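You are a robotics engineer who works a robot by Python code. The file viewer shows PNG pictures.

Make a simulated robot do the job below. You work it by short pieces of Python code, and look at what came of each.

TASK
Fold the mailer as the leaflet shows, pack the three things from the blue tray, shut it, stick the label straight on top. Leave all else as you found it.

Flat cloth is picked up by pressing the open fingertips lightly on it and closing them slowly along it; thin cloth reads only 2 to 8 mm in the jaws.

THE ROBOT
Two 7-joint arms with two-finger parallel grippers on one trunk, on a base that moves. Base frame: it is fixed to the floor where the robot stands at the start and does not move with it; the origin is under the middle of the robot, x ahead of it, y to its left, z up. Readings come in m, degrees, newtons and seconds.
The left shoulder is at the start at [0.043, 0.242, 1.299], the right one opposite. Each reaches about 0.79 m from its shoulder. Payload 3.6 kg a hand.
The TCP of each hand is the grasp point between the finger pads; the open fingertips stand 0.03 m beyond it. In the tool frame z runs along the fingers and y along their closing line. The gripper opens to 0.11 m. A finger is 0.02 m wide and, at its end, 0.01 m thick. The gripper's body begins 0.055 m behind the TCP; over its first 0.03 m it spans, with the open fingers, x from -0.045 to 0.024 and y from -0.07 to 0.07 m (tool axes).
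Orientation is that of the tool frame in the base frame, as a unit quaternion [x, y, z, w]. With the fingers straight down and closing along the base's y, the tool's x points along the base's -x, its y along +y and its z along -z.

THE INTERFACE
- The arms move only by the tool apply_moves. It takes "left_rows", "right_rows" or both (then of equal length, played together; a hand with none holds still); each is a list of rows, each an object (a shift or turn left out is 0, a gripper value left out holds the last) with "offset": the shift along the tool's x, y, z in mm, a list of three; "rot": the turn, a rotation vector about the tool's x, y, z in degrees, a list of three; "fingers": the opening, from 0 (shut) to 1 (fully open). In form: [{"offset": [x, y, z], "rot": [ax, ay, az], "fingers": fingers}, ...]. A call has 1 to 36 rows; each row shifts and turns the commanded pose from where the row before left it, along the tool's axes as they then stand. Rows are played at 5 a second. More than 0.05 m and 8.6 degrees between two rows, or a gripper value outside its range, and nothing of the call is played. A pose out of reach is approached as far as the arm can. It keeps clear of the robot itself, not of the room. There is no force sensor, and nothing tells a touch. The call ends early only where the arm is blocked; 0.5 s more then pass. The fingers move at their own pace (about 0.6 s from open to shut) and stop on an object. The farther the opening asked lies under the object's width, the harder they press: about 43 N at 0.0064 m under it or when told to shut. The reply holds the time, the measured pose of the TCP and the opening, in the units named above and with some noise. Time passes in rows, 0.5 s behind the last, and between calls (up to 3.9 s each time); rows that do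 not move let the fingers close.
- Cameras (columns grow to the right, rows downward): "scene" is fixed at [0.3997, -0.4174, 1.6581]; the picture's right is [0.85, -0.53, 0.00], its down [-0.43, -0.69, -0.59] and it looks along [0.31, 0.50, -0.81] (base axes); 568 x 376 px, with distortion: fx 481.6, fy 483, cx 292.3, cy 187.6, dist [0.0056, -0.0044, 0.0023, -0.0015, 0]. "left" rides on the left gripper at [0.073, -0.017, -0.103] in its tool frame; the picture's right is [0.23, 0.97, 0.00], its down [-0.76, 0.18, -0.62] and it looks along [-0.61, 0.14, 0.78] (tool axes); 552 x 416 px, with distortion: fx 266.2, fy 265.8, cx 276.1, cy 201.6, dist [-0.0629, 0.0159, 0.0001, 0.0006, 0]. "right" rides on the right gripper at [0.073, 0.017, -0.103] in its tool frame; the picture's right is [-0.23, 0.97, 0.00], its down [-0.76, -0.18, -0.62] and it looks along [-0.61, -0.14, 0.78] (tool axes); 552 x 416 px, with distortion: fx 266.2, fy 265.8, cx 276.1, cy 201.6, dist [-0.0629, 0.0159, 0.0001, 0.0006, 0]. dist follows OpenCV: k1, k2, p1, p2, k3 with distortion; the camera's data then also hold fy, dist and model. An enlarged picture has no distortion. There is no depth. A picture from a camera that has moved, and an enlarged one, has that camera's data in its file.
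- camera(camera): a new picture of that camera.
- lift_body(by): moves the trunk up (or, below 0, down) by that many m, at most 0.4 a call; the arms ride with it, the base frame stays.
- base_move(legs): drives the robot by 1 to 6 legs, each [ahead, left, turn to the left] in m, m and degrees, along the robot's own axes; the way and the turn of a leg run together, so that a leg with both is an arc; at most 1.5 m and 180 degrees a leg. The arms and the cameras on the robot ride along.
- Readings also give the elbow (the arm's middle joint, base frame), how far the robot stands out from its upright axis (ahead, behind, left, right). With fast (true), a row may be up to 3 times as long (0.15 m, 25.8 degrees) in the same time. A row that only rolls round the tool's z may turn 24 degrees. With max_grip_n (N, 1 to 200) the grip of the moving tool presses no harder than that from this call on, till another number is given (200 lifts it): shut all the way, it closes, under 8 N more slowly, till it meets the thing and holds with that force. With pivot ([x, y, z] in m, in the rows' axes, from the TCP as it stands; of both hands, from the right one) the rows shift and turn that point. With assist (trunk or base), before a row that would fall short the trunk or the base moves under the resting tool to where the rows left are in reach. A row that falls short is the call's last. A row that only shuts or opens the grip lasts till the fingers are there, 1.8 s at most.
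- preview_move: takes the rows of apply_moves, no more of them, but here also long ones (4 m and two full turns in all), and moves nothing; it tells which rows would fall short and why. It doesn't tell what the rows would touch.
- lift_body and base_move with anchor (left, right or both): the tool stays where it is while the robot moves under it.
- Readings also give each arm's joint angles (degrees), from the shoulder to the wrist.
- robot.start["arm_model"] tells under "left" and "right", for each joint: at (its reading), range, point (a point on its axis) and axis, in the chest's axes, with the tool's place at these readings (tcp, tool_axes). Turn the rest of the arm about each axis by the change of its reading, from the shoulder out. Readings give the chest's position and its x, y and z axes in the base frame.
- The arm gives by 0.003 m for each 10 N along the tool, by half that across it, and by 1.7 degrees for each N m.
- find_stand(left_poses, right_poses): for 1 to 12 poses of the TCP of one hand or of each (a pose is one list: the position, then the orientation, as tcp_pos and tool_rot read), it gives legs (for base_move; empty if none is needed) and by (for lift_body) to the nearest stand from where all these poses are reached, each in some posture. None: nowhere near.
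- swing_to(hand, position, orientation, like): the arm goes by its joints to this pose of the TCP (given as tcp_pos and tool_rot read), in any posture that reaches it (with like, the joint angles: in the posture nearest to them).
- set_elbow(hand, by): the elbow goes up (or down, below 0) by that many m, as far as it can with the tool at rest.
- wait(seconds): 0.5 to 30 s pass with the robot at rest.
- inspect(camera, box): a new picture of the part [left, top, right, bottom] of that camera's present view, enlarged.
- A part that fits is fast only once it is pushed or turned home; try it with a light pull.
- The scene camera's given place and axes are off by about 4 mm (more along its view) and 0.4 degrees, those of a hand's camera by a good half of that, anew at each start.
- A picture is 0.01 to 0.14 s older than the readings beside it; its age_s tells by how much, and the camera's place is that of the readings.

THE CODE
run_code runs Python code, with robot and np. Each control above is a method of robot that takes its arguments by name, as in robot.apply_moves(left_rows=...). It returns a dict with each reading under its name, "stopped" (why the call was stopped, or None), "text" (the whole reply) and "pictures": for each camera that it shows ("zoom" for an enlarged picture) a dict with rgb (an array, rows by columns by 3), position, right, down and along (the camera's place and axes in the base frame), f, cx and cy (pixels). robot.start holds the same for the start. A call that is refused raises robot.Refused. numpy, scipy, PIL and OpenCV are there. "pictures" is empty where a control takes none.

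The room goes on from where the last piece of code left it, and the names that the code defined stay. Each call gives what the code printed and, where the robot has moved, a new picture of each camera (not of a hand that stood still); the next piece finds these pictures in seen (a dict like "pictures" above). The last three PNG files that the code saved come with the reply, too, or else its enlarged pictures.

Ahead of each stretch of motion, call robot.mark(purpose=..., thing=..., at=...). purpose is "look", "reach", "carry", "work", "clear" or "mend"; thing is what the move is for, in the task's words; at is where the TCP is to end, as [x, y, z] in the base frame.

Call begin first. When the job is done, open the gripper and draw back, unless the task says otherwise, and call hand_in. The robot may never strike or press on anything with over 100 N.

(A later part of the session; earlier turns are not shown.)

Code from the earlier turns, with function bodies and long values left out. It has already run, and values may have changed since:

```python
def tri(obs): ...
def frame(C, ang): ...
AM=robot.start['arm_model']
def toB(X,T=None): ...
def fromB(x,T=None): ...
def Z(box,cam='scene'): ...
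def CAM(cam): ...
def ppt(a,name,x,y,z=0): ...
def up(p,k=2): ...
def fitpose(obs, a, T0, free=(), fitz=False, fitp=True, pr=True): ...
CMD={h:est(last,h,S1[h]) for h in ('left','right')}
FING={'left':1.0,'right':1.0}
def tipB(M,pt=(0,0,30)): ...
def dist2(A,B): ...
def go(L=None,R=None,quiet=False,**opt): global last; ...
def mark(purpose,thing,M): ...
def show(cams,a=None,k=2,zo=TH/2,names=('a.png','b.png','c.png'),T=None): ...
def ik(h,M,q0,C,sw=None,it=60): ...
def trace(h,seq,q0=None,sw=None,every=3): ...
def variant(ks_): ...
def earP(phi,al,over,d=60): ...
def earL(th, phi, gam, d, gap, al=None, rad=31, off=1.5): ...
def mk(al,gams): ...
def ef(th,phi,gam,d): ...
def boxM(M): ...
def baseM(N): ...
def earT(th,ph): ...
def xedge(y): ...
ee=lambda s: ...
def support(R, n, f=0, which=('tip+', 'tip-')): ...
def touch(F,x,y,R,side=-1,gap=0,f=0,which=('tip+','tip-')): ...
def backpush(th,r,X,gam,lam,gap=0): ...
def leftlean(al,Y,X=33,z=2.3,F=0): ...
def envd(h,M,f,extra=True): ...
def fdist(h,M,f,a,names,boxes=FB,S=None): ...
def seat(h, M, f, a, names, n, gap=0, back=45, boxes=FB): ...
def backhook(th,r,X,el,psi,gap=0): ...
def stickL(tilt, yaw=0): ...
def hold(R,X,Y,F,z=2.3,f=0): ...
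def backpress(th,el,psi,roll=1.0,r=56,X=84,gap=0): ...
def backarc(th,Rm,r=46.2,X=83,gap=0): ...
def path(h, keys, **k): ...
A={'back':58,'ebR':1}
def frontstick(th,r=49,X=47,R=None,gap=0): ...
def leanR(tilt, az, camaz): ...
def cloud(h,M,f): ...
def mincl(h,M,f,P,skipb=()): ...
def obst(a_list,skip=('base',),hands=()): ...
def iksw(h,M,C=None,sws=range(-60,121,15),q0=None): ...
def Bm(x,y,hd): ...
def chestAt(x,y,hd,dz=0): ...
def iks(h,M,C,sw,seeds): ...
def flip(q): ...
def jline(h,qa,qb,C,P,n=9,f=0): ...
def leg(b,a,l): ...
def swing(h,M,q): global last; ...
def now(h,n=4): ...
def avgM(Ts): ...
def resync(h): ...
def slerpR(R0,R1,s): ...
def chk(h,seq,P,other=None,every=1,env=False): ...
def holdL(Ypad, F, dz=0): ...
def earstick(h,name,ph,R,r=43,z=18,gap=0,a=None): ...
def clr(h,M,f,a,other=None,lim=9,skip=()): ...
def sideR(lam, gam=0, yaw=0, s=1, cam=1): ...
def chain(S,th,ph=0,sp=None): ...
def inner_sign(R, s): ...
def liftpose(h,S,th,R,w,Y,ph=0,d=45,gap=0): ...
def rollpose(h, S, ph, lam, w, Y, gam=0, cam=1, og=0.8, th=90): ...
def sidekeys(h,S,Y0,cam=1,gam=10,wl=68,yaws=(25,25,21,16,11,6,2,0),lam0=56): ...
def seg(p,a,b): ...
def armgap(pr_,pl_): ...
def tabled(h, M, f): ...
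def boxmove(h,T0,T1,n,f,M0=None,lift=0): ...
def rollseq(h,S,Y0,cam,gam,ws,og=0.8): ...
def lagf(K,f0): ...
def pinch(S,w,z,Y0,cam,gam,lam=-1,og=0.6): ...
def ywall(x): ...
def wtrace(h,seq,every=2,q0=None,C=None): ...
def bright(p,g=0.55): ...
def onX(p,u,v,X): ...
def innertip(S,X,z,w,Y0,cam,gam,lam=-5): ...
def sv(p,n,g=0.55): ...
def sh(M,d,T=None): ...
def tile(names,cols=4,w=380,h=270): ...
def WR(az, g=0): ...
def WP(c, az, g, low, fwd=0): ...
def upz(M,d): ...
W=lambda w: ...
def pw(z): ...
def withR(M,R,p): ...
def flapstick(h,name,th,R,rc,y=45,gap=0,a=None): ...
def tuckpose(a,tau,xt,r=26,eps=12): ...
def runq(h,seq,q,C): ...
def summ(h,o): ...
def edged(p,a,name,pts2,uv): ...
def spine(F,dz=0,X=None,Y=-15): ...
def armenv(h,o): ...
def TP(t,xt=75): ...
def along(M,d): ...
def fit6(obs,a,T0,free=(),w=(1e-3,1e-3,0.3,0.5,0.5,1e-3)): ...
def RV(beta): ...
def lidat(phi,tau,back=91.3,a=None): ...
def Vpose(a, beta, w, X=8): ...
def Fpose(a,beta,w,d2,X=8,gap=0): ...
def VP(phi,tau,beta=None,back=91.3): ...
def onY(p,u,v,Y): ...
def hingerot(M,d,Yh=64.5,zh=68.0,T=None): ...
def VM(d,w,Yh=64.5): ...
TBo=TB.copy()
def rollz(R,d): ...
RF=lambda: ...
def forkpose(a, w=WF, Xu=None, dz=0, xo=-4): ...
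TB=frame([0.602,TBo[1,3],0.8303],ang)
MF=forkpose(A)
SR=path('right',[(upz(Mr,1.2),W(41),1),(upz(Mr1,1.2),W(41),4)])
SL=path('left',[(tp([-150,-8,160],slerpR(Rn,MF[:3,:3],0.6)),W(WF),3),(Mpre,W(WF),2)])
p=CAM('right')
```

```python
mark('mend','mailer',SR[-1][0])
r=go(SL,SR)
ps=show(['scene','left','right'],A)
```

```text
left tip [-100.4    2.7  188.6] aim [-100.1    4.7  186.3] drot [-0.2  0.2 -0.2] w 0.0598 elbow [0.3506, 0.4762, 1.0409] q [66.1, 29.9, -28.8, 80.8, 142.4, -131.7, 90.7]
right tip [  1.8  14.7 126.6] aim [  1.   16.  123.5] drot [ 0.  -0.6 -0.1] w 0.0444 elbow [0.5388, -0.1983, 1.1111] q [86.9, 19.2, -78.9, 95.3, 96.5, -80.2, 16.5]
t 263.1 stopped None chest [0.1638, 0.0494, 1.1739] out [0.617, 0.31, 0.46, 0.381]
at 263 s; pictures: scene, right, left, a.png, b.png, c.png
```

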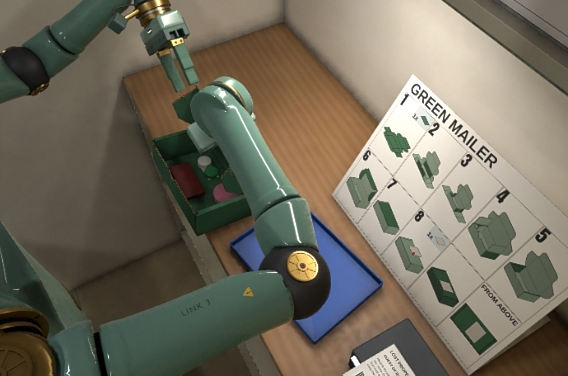

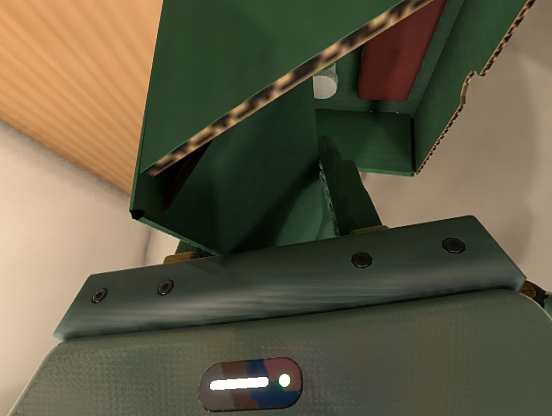

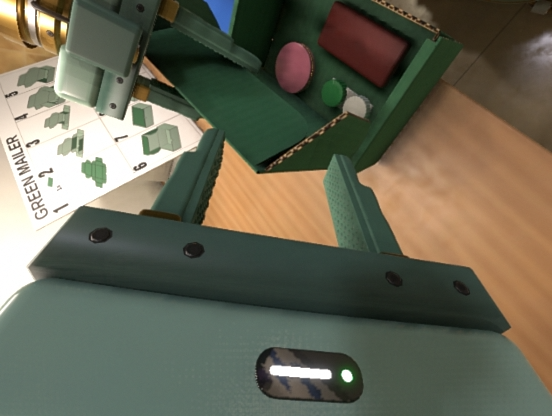

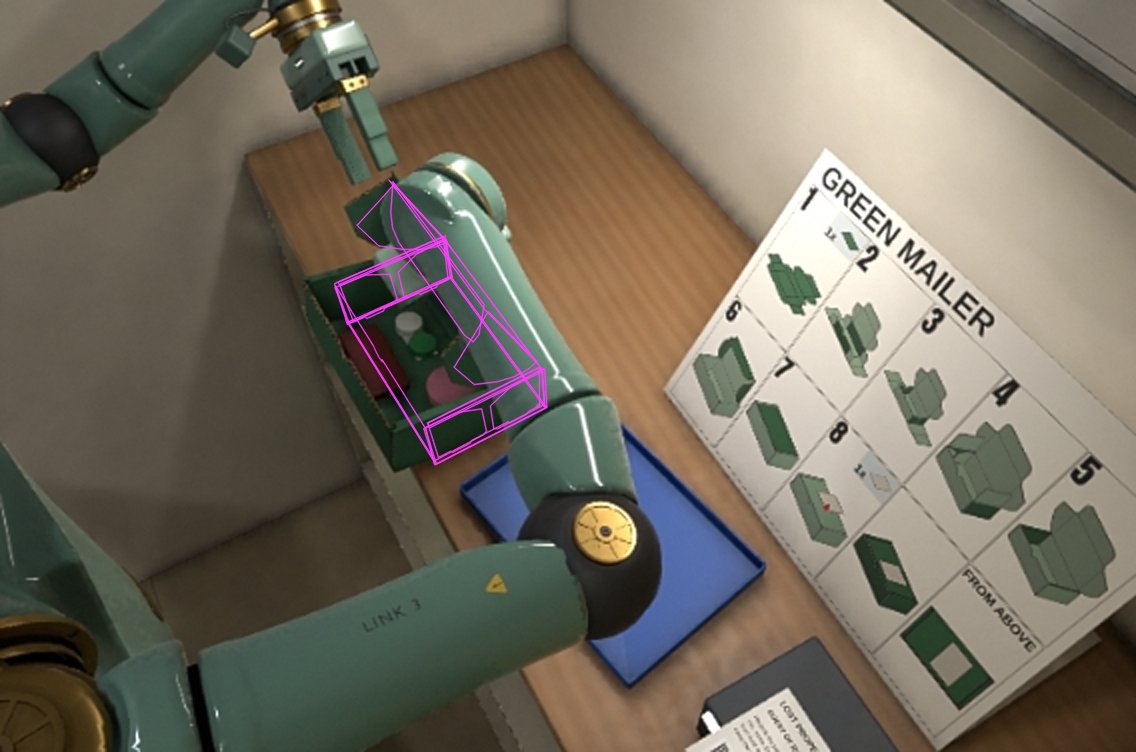

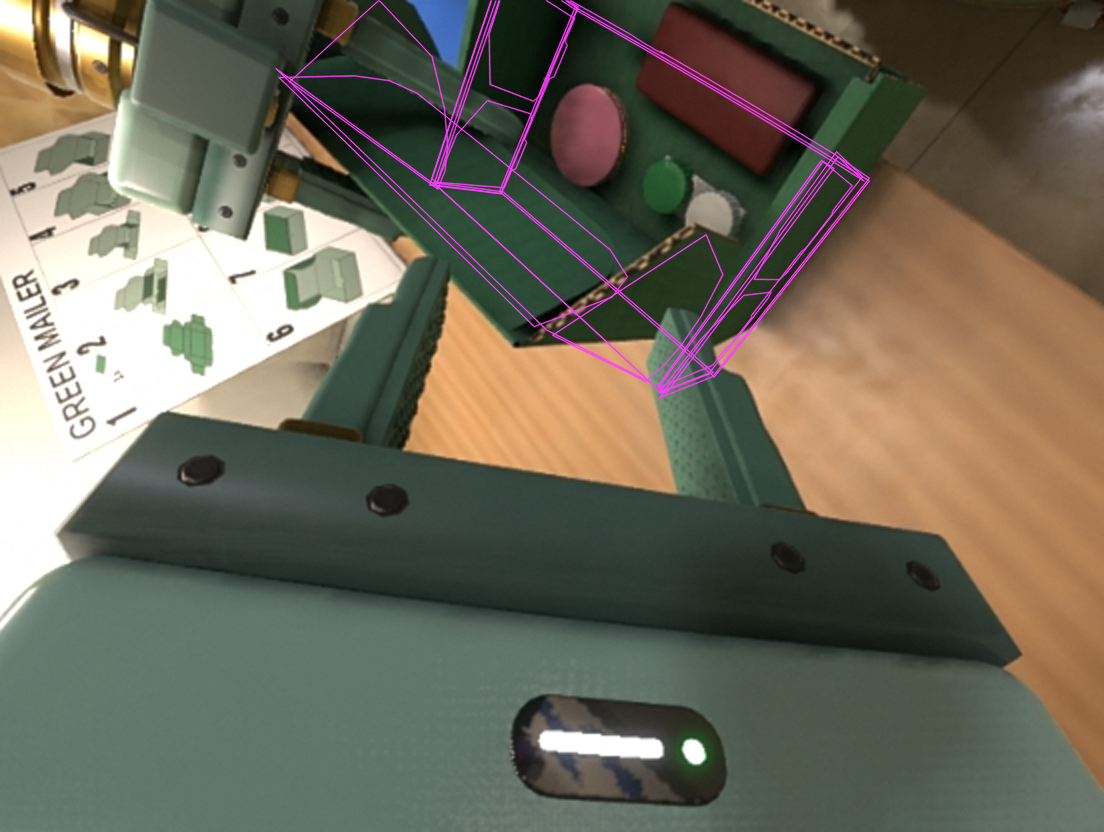

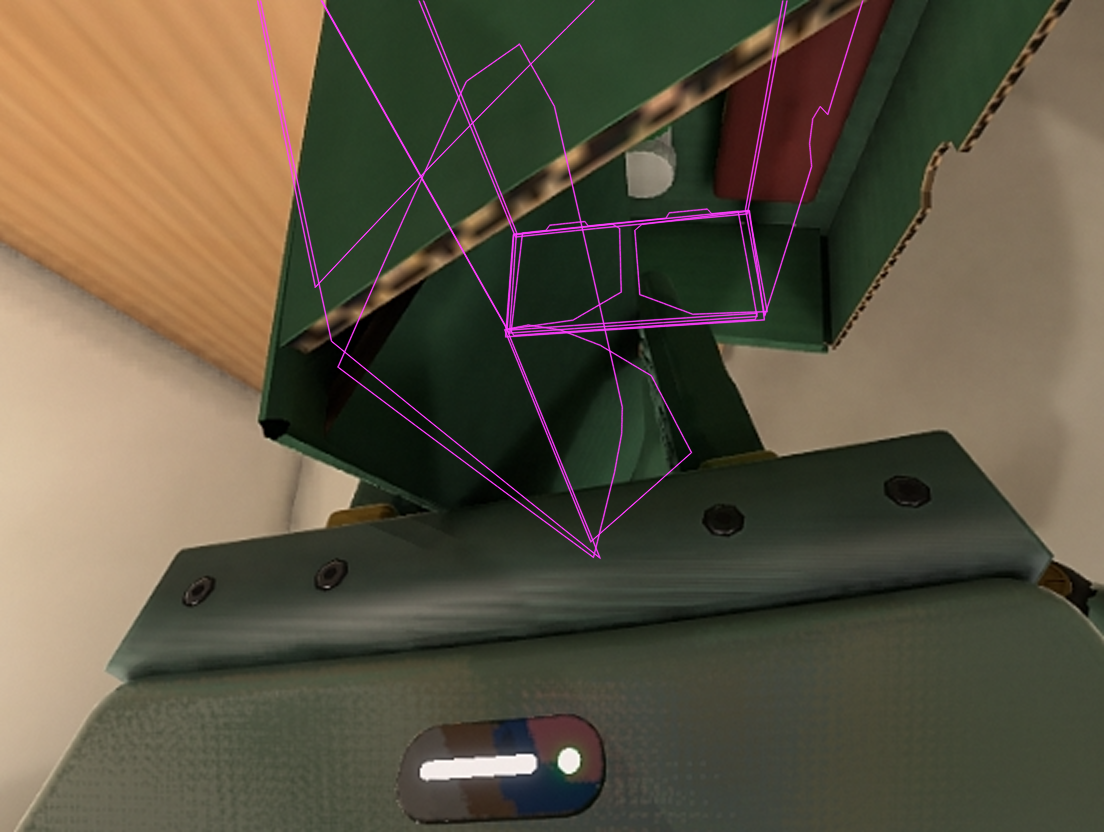

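```python
pS=Z([135,70,275,245]);sv(pS,'a.png',0.55)
pL=up(CAM('left'),2);sv(pL,'b.png',0.55)
pR=up(CAM('right'),2);sv(pR,'c.png',0.55)
print(pS['rgb'].shape)
```

```text
(377, 568, 3)
at 263 s; pictures: a.png, b.png, c.png
```

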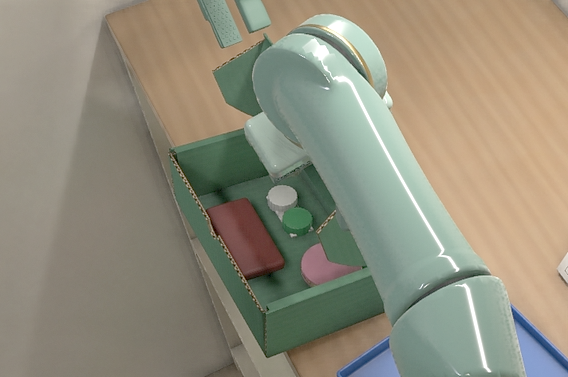

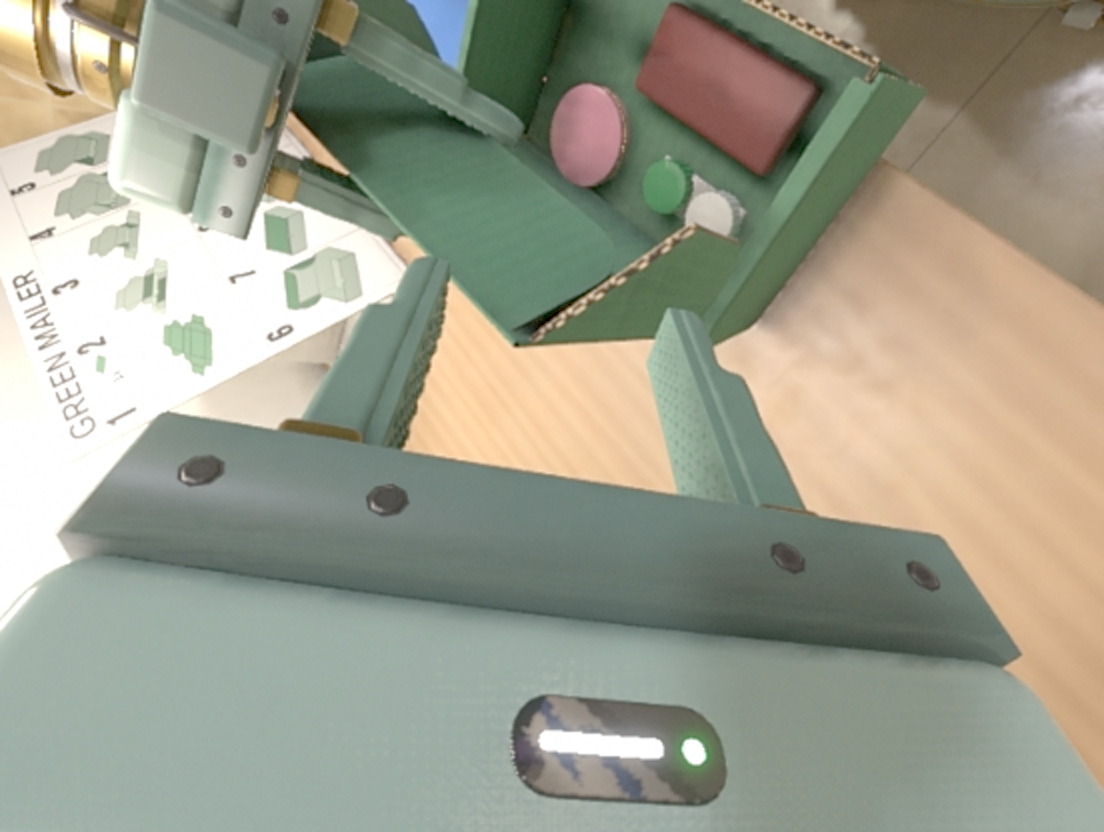

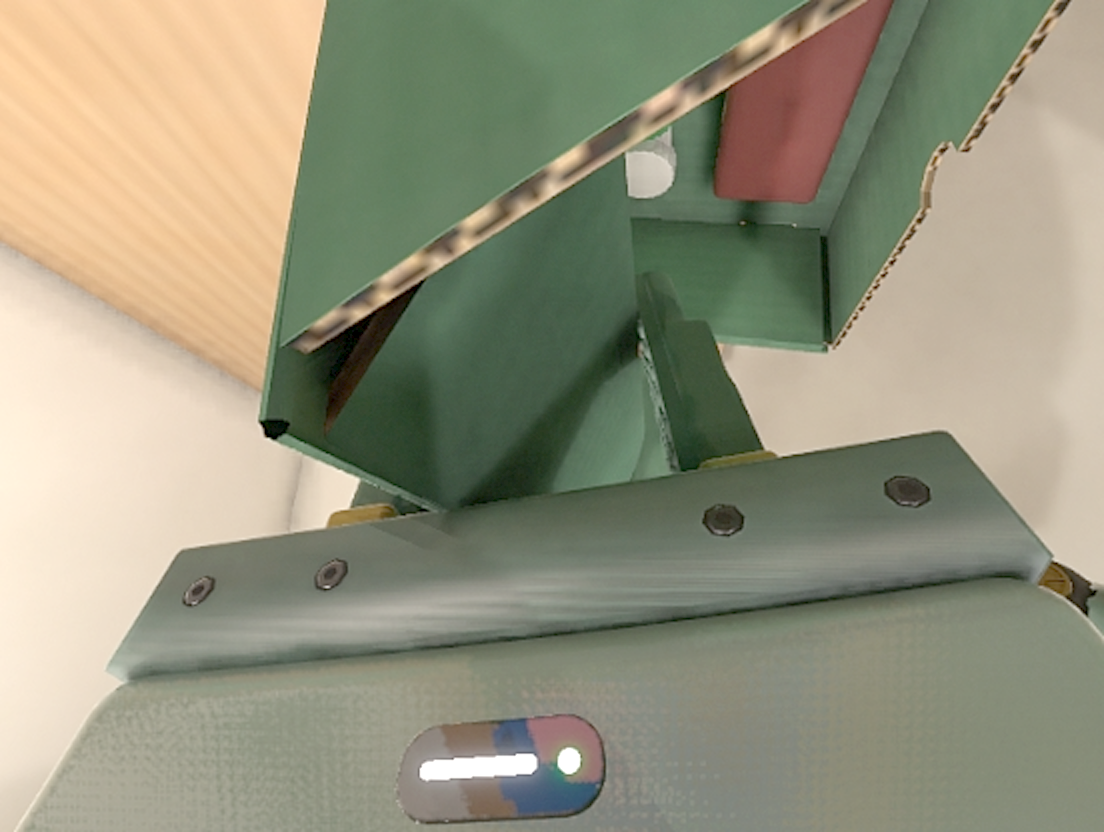

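```python
obs=[(pS,171,153,'front',-105,-65.5,0),(pS,265,312,'front',105,-65.5,0),(pS,266,357,'base',108.5,-65,-1),
(pL,879,69,'front',-105,-65.5,0),(pL,924,88,'base',-108.5,-65,-1),(pL,757,323,'base',-108.5,65,-1),(pL,518,343,'lid',-97,124.5,0),(pL,695,226,'dL',-57,97,0),
(pR,833,347,'front',-105,-65.5,0),(pR,967,150,'front',10,-65.5,0),(pR,924,210,'front',-10,-65.5,0),(pR,272,427,'lid',97,124.5,0),(pR,292,345,'dR',0,117,0)]
T6,A6=fit6(obs,A,TBo,free=('lid','dL'),w=(1e-3,)*6)
print('back bottom',[ (toB(fromB([x,65,0],T6),TBo)).round(1) for x in (-107,107)],'front bottom',[ (toB(fromB([x,-65,0],T6),TBo)).round(1) for x in (-107,107)])
_=show([pS,pL,pR],A6,T=T6)
```

```text
d [  2.19   2.96   9.84 -10.04  -0.26  -0.84] {'lid': 16.9, 'dL': 76.5} res [-0.1  0.3 -1.4 -0.6  0.4  2.2 -0.6 -1.   1.8  0.4 -1.6 -0.2  0.4 -0.
  1.2 -0.9 -0.3  0.9 -2.3  1.4  0.2 -0.8 -0.5  0.1 -1.3 -0.1]
back bottom [array([-103.8,   67. ,   -1.5]), array([110.1,  63.9,  -0.3])] front bottom [array([-105.8,  -61. ,   21.2]), array([108.2, -64. ,  22.4])]
at 263 s; pictures: a.png, b.png, c.png
```

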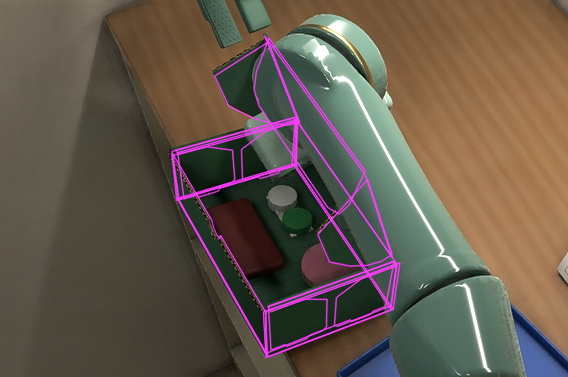

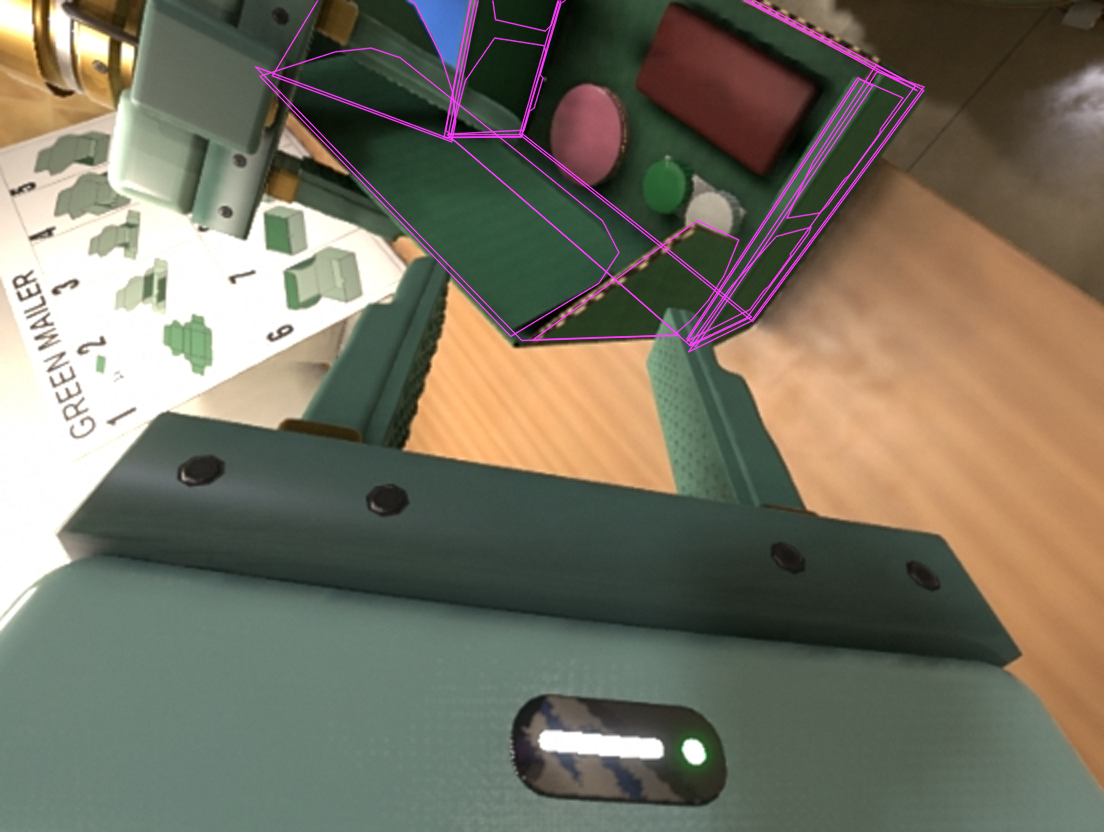

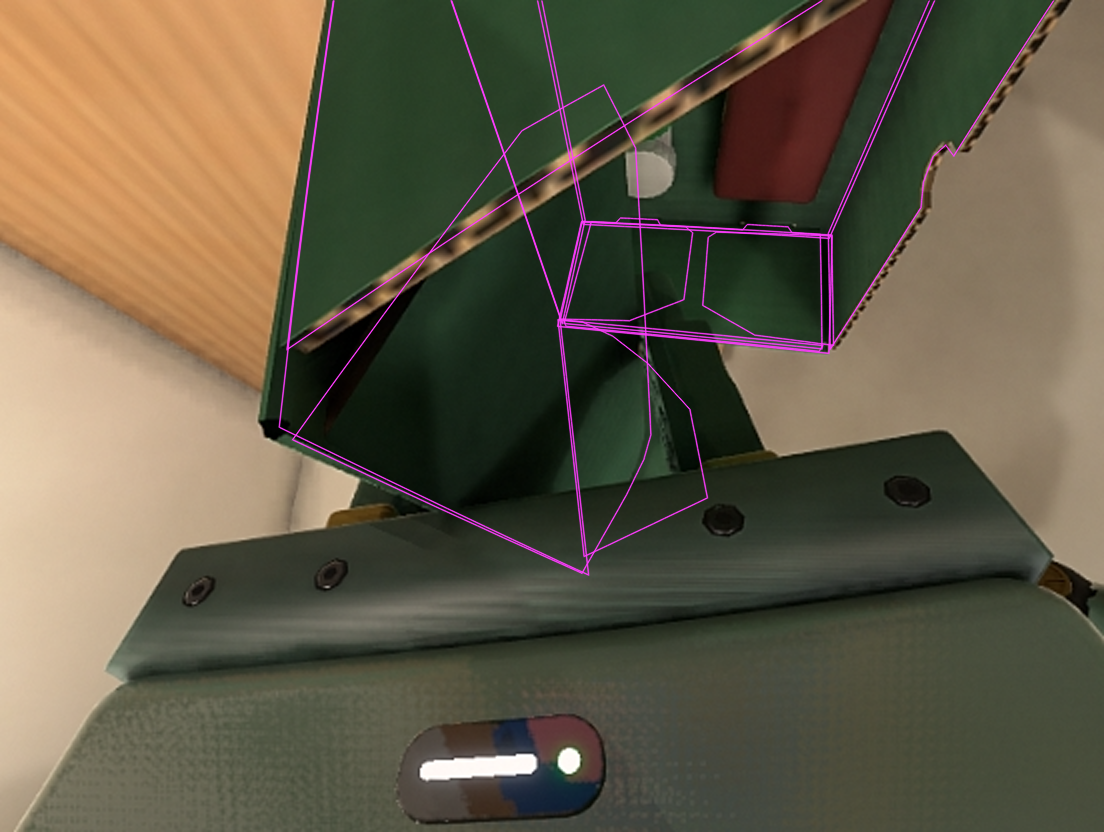

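```python
M0=CMD['right']
K=[(sh(M0,[0,0,3]),None,1),(sh(M0,[0,1,6]),None,1),(sh(M0,[0,4,8.5]),None,1),(sh(M0,[0,10,9]),None,1),(sh(M0,[0,16,9]),None,1),(sh(M0,[0,20,8]),None,1)]
S=path('right',K)
mark('mend','mailer',S[-1][0])
r=go(None,S)
pS=Z([135,70,275,245]);pL=up(CAM('left'),2);pR=up(CAM('right'),2)
_=show([bright(pS,0.55),bright(pL,0.55),bright(pR,0.55)],lidat(81,139,90.3))
```

```text
left tip [-100.3    3.4  187.8] aim [-100.1    4.7  186.3] drot [-0.3  0.2 -0.2] w 0.0598 elbow [0.3506, 0.4762, 1.0409] q [66.1, 29.9, -28.8, 80.8, 142.4, -131.7, 90.7]
right tip [  2.7  35.4 128.4] aim [  1.   36.  131.5] drot [-0.4  0.  -0.1] w 0.041 elbow [0.5405, -0.1987, 1.1133] q [86.7, 18.7, -77.5, 90.5, 98.4, -79.8, 11.6]
t 264.6 stopped None chest [0.1638, 0.0486, 1.1733] out [0.618, 0.31, 0.46, 0.381]
Traceback (most recent call last):
  File "code262", line 7, in <module>
    _=show([bright(pS,0.55),bright(pL,0.55),bright(pR,0.55)],lidat(81,139,90.3))
  File "code28", line 7, in show
    Image.fromarray(drawm(p['rgb'].copy(),p,A if a is None else a,T=T,zo=zo)).save(n);out.append(p)
                          ~^^^^^^^
IndexError: only integers, slices (`:`), ellipsis (`...`), numpy.newaxis (`None`) and integer or boolean arrays are valid indices
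at 265 s; pictures: scene, right, 1278_zoom.png
```

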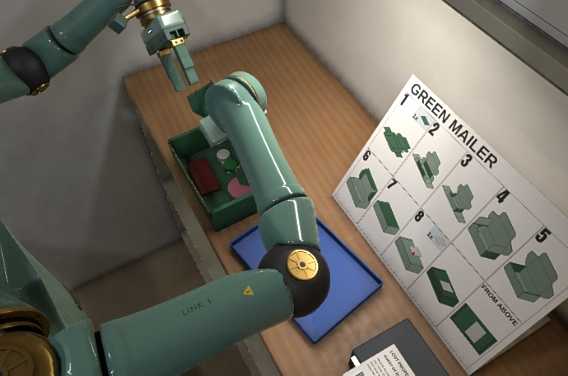

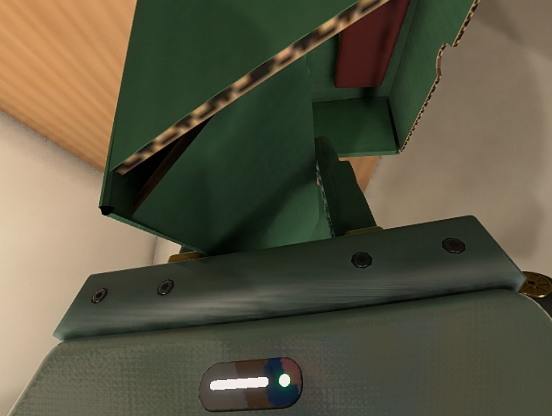

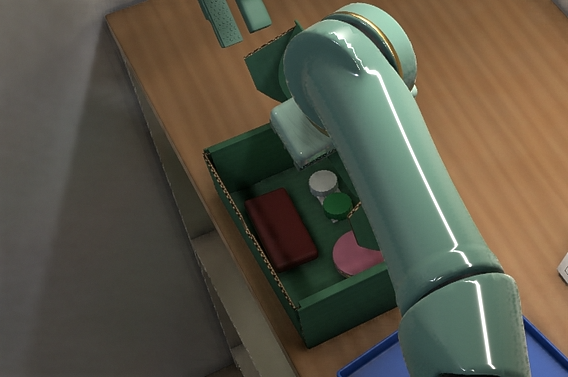

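```python
def br(p,g=0.55):
    q=dict(p);q['rgb']=bright(p,g);return q
def look(a=None,T=None,draw=True,box=[135,70,275,245],g=0.55):
    global pS,pL,pR
    pS=Z(box);pL=up(CAM('left'),2);pR=up(CAM('right'),2)
    if draw: show([br(pS,g),br(pL,g),br(pR,g)],a,T=T)
    else:
        for p,n in ((pS,'a.png'),(pL,'b.png'),(pR,'c.png')): sv(p,n,g)
look(lidat(81,139,90.3))
```

```text
at 265 s; pictures: a.png, b.png, c.png
```

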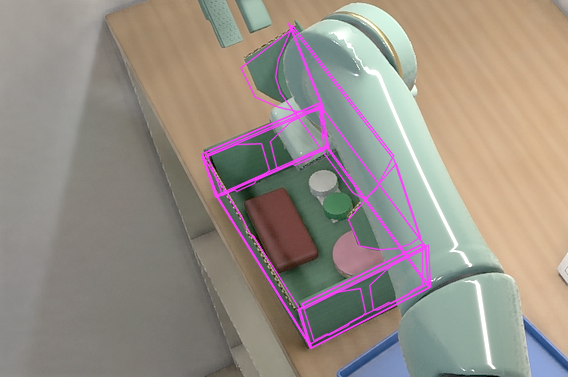

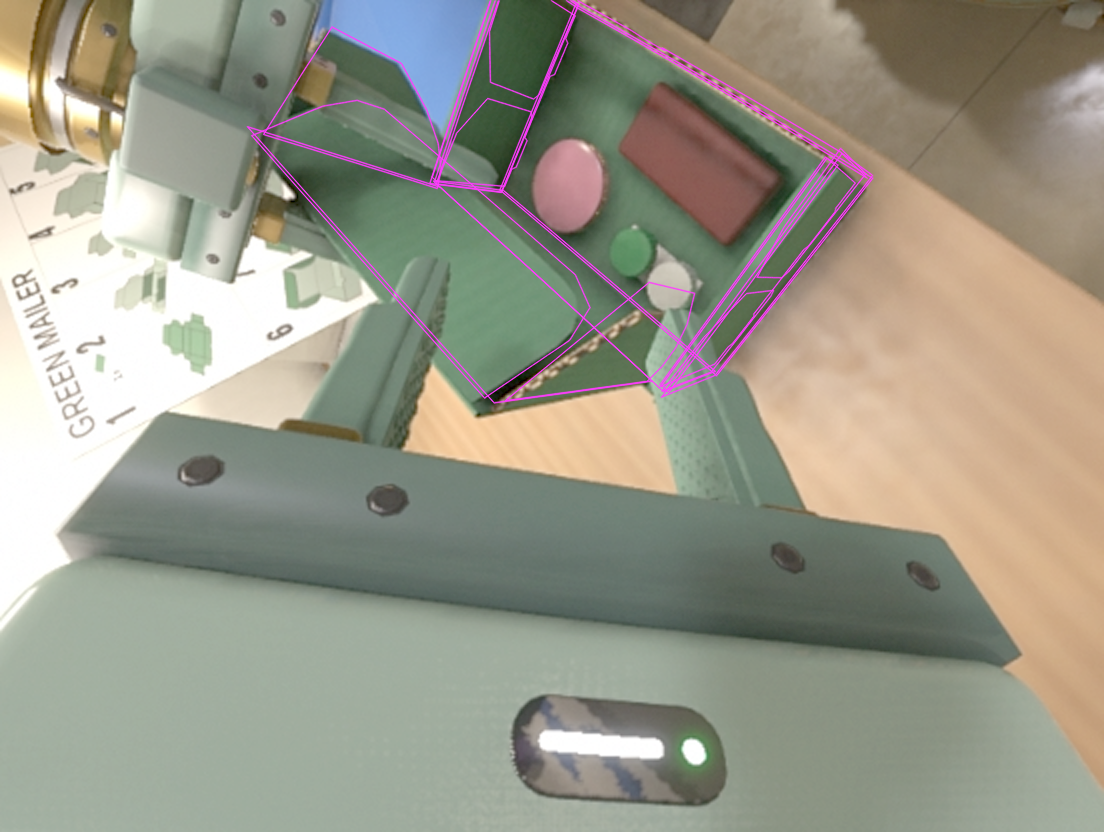

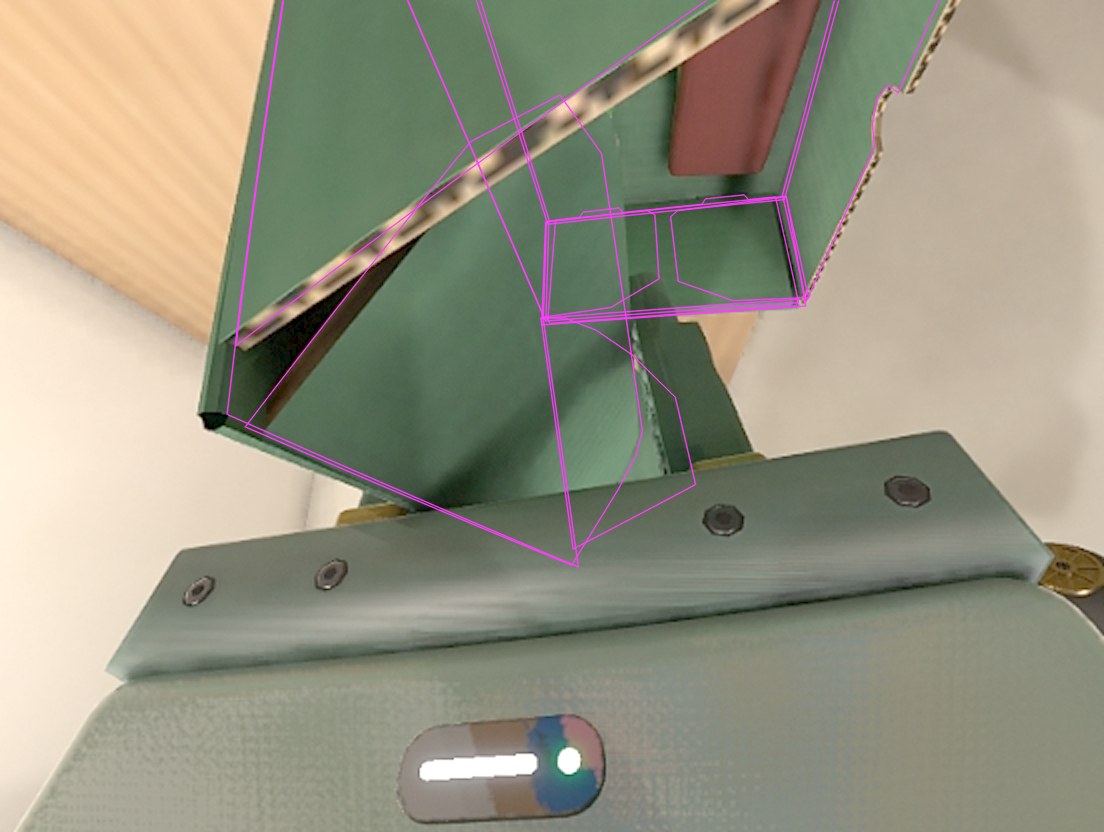

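```python
look(draw=False)
zL=Z([220,120,400,230],'left');sv(zL,'a.png',0.5)
```

```text
at 265 s; pictures: b.png, c.png, a.png
```

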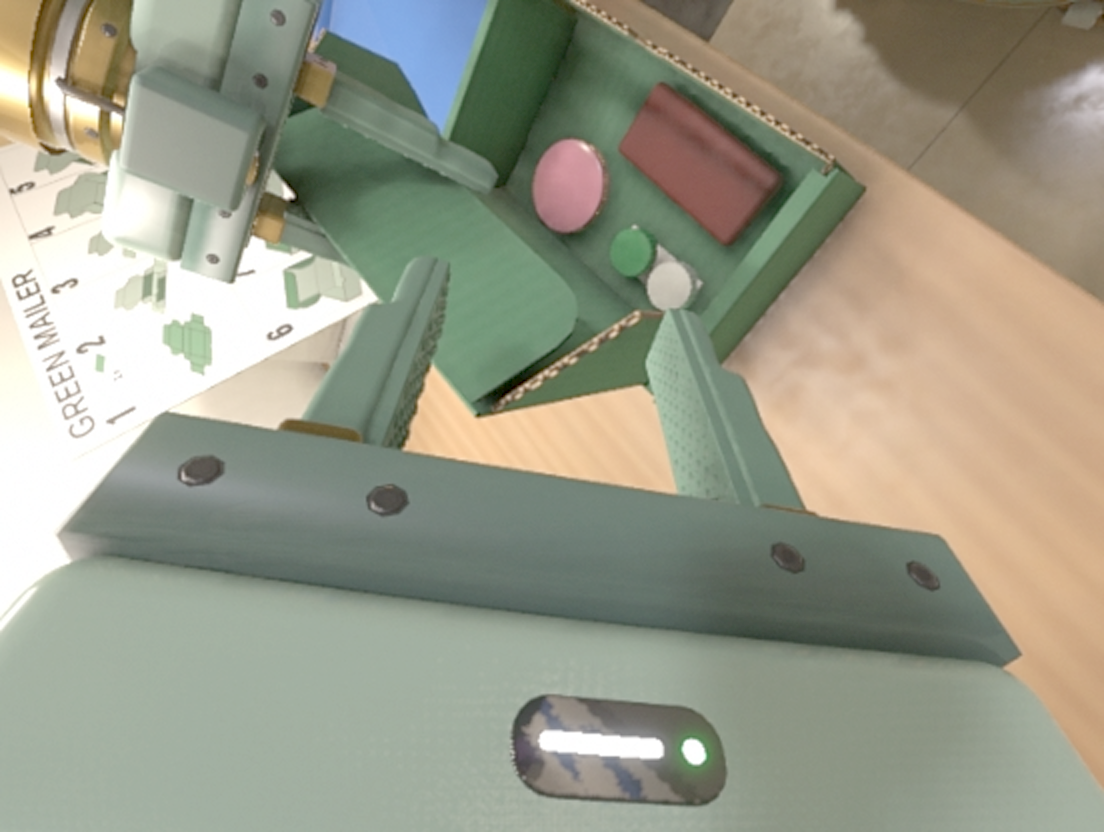

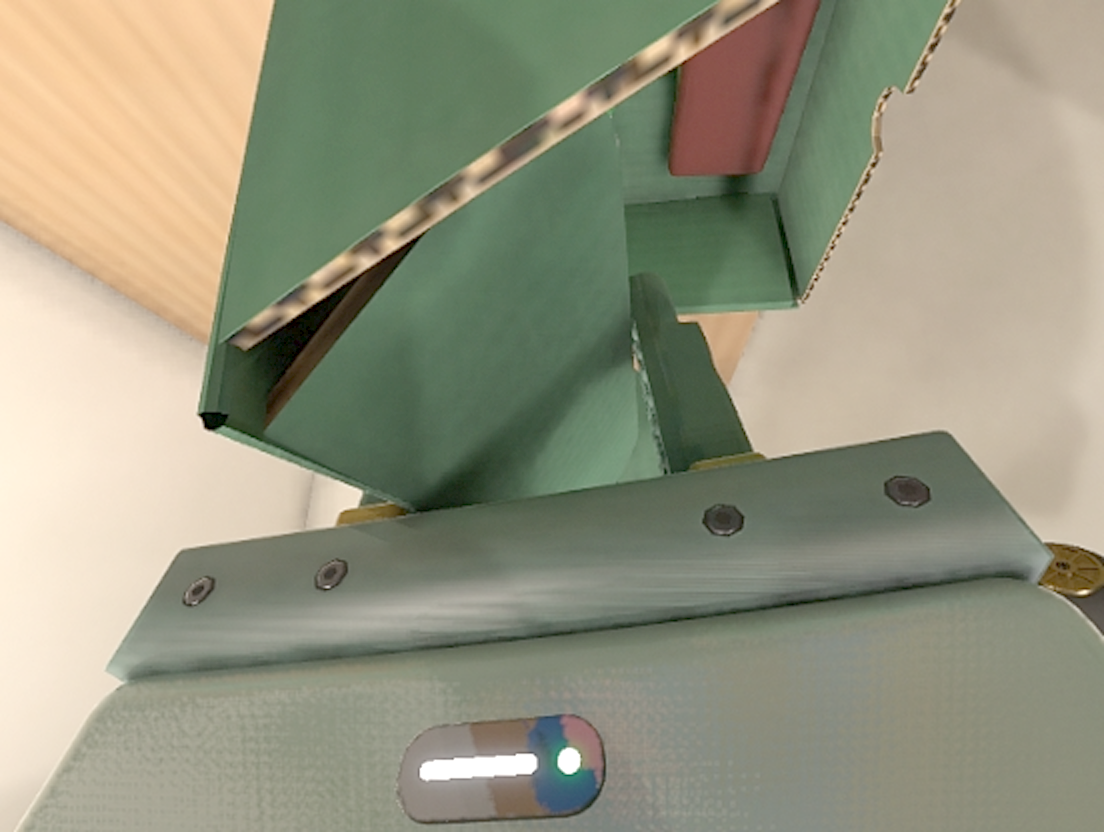

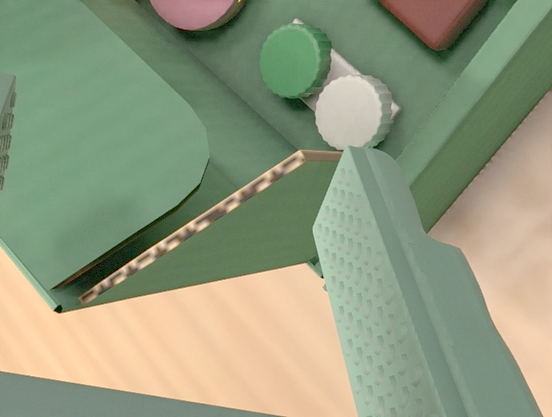

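```python
obs=[(pS,205,152,'front',-105,-65.5,0),(pS,296,307,'front',105,-65.5,0),(pS,307,347,'base',108.5,-65,-1),(pS,244,59,'dL',-57,97,0),(pS,254,86,'dL',-57,55,0),(pS,297,22,'lid',-97,125.8,0),
(pL,834,162,'front',-105,-65.5,0),(pL,864,189,'base',-108.5,-65,-1),(zL,59,308,'lid',-97,125.8,0),(zL,302,155,'dL',-57,97,0),(zL,84,299,'dL',0,117,0),(pL,327,32,'dR',57,97,0),(pL,398,63,'dR',57,55,0),
(pR,802,302,'front',-105,-65.5,0),(pR,911,91,'front',10,-65.5,0),(pR,877,152,'front',-10,-65.5,0),(pR,212,418,'lid',97,125.8,0),(pR,236,344,'dR',0,117,0)]
T6,A6=fit6(obs,lidat(81,139,90.3),TB,free=('lid','dL','dR'),w=(1e-3,)*6)
print('back bottom',[ (toB(fromB([x,65,0],T6))).round(1) for x in (-107,107)],'front bottom',[ (toB(fromB([x,-65,0],T6))).round(1) for x in (-107,107)])
T4,A4=fitpose(obs,lidat(81,139,90.3),TB,free=('lid','dL','dR'))
print('corner L tri',toB(tri([(pS,297,22),(zL,59,308)])[0]) if 0 else '')
```

```text
d [ 1.37  3.94  1.04 -0.09 -0.13 -1.59] {'lid': 7.9, 'dL': 74.1, 'dR': 85.1} res [-0.5  0.9 -0.5  1.1  1.1  2.7  0.1 -0.7  3.4  2.1 -1.7 -2.5  0.5 -1.2
  3.1 -1.7 -0.8 -0.3  3.   0.  -0.4  0.6  1.2 -2.9  1.3 -1.  -1.3  1.1
 -3.3  1.8 -1.2 -0.2 -2.1  1.9 -3.1  0.2]
back bottom [array([-103.8,   69. ,    0.9]), array([110.1,  63. ,   1.4])] front bottom [array([-107.4,  -61. ,    1.1]), array([106.5, -66.9,   1.6])]
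d [ 1.04 -0.58 -1.55 -0.  ] C [0.603  0.1924 0.8303] ang -1.23 {'lid': np.float64(7.5), 'dL': np.float64(74.3), 'dR': np.float64(82.7)} res [-0.6  1.4 -0.6  1.6  1.   3.   0.4 -0.5  3.4  2.3 -1.2 -2.2  1.3 -0.9
  3.9 -1.3 -0.1  0.1  3.3  0.3  0.2  1.   1.  -2.8  1.  -1.1 -1.4  0.4
 -3.7  1.3 -1.5 -0.8 -2.1  0.9 -3.  -0.8]
corner L tri 
at 265 s; pictures: none, as the robot has not moved
```

```python
zS=Z([170,70,230,110]);sv(zS,'a.png',0.55)
zS2=Z([165,105,285,240]);sv(zS2,'b.png',0.55)
for n,o in [('cornerL',[(pS,297,22),(zL,59,308)]),('flapL tip',[(pS,244,59),(zL,302,155)]),('frontL',[(pS,205,152),(pL,834,162),(pR,802,302)])]:
    X,e=tri(o);print(n,toB(X,T4).round(1),np.round(np.array(e)*1000,1))
print(ppt(A4,'lid',-97,125.8),ppt(A4,'dL',-57,97),ppt(A4,'front',-105,-65.5))
for X in (95,97,99,101): print(X,toB(onX(pR,212,418,X),T4) if 0 else '')
```

```text
cornerL [-96.   47.4 190. ] [0.6 0.6]
flapL tip [-110.2   -3.9  158. ] [1.2 1.2]
frontL [-104.5  -65.9   67.5] [0.9 0.9 1.7]
[-97.      46.6    191.7877] [-112.4061   -3.8675  155.8138] [-105.      -66.2859   66.6101]
95 
97 
99 
101 
at 265 s; pictures: a.png, b.png
```

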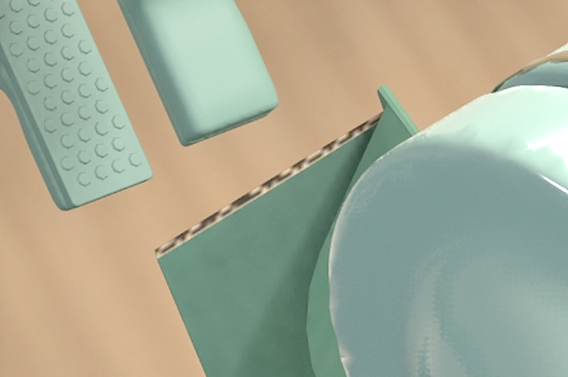

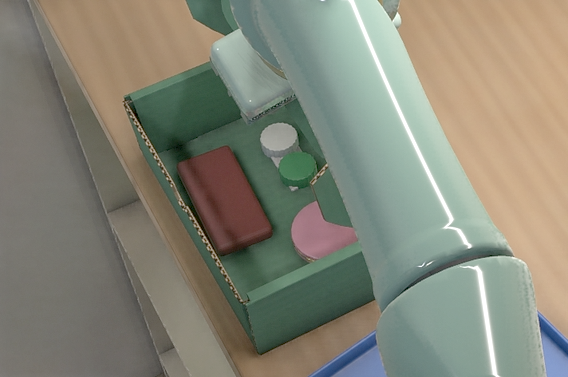

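```python
TB=frame([0.603,0.1924,0.8303],-1.2)
A={**A4,'dL':76.0,'dR':82.0};A={k:float(v) for k,v in A.items()}
print('phi',180-A['back']-A['lid'])
resync('left');resync('right')
print(AM['left']['range'],AM['right']['range'])
a72=lidat(72,139,90.3)
MF=forkpose(a72,xo=1,dz=0.0)
Mr=hingerot(CMD['right'],10.2)
SRa=path('right',[(hingerot(CMD['right'],d),None,1) for d in (2,5.5,8.7,10.2)])
SLa=path('left',[(along(MF,-30),W(60),4),(along(MF,-16),None,1),(along(MF,-7),None,1),(along(MF,-2.5),None,1)])
print(tipB(MF),tipB(Mr))
for M,f in SLa: print(tipB(M).round(1),clr('left',M,f,a72,other=('right',Mr,FING['right']),lim=6))
print(clr('left',MF,W(60),{**a72,'dL':90},lim=6))
q=wtrace('left',SLa);q=wtrace('right',SRa)
```

```text
phi 82.20855115039679
[[-66.0, 170.0], [-23.0, 147.0], [-147.0, 147.0], [2.0, 144.0], [-164.0, 164.0], [-164.0, 164.0], [-172.0, 172.0]] [[-66.0, 170.0], [-23.0, 147.0], [-147.0, 147.0], [2.0, 144.0], [-164.0, 164.0], [-164.0, 164.0], [-172.0, 172.0]]
[-77.5205  19.9226 166.809 ] [  0.1867  23.8626 122.1795]
[-100.9    8.7  187.9] {}
[-100.6   14.7  188. ] {}
[-99.9  18.6 188. ] {}
[-98.7  19.9 188. ] {}
[-88.8  19.9 178.1] {'tip+|dL': 2.9}
[-82.5  19.9 171.8] {'tip+|dL': -1.8, 'tip-|lid': 5.9, 'tip-|tuck': 5.9}
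[-79.3  19.9 168.6] {'tip+|dL': -3.4, 'tip-|lid': 2.7, 'tip-|tuck': 2.8}
{'tip+|tuck': 5.5, 'tip+|dL': -0.4, 'tip-|lid': 1.0, 'tip-|tuck': 1.1}
0 [  68.   28.  -29.   77.  142. -133.   89.] wall w/e/g [130.  98. 127.] elb [0.36 0.47 1.05]  
2 [  69.   27.  -29.   74.  142. -134.   88.] wall w/e/g [130. 105. 128.] elb [0.37 0.47 1.05]  
4 [  68.   25.  -29.   74.  139. -133.   87.] wall w/e/g [141. 112. 139.] elb [0.37 0.46 1.04]  
6 [  66.   24.  -29.   75.  137. -132.   87.] wall w/e/g [151. 118. 149.] elb [0.37 0.45 1.03]  
0 [ 87.  19. -78.  92.  95. -79.  13.] wall w/e/g [477. 181. 475.] elb [ 0.54 -0.2   1.11]  
2 [ 86.  20. -80.  99.  86. -79.  18.] wall w/e/g [477. 177. 475.] elb [ 0.54 -0.2   1.11]  
3 [ 86.  20. -81. 100.  84. -79.  19.] wall w/e/g [477. 176. 475.] elb [ 0.54 -0.2   1.11]
at 265 s; pictures: none, as the robot has not moved
```

```python
mark('work','mailer lid and left flap',SLa[-1][0])
r=go(SLa,SRa)
A={**a72,'dL':86.0}
look(A)
```

```text
left tip [-78.1  18.2 167.3] aim [-79.3  19.9 168.6] drot [ 0.  -0.3 -0.1] w 0.0598 elbow [0.3615, 0.4556, 1.0365] q [66.0, 24.7, -29.3, 75.7, 137.2, -130.3, 86.0]
right tip [ -1.   24.1 123.3] aim [  0.2  23.9 122.2] drot [-0.1 -0.1 -0.2] w 0.041 elbow [0.5345, -0.2032, 1.1077] q [86.0, 19.7, -80.5, 99.7, 84.0, -78.9, 19.3]
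t 266.3 stopped None chest [0.1639, 0.0486, 1.1733] out [0.637, 0.31, 0.433, 0.38]
at 266 s; pictures: scene, right, left, a.png, b.png, c.png
```

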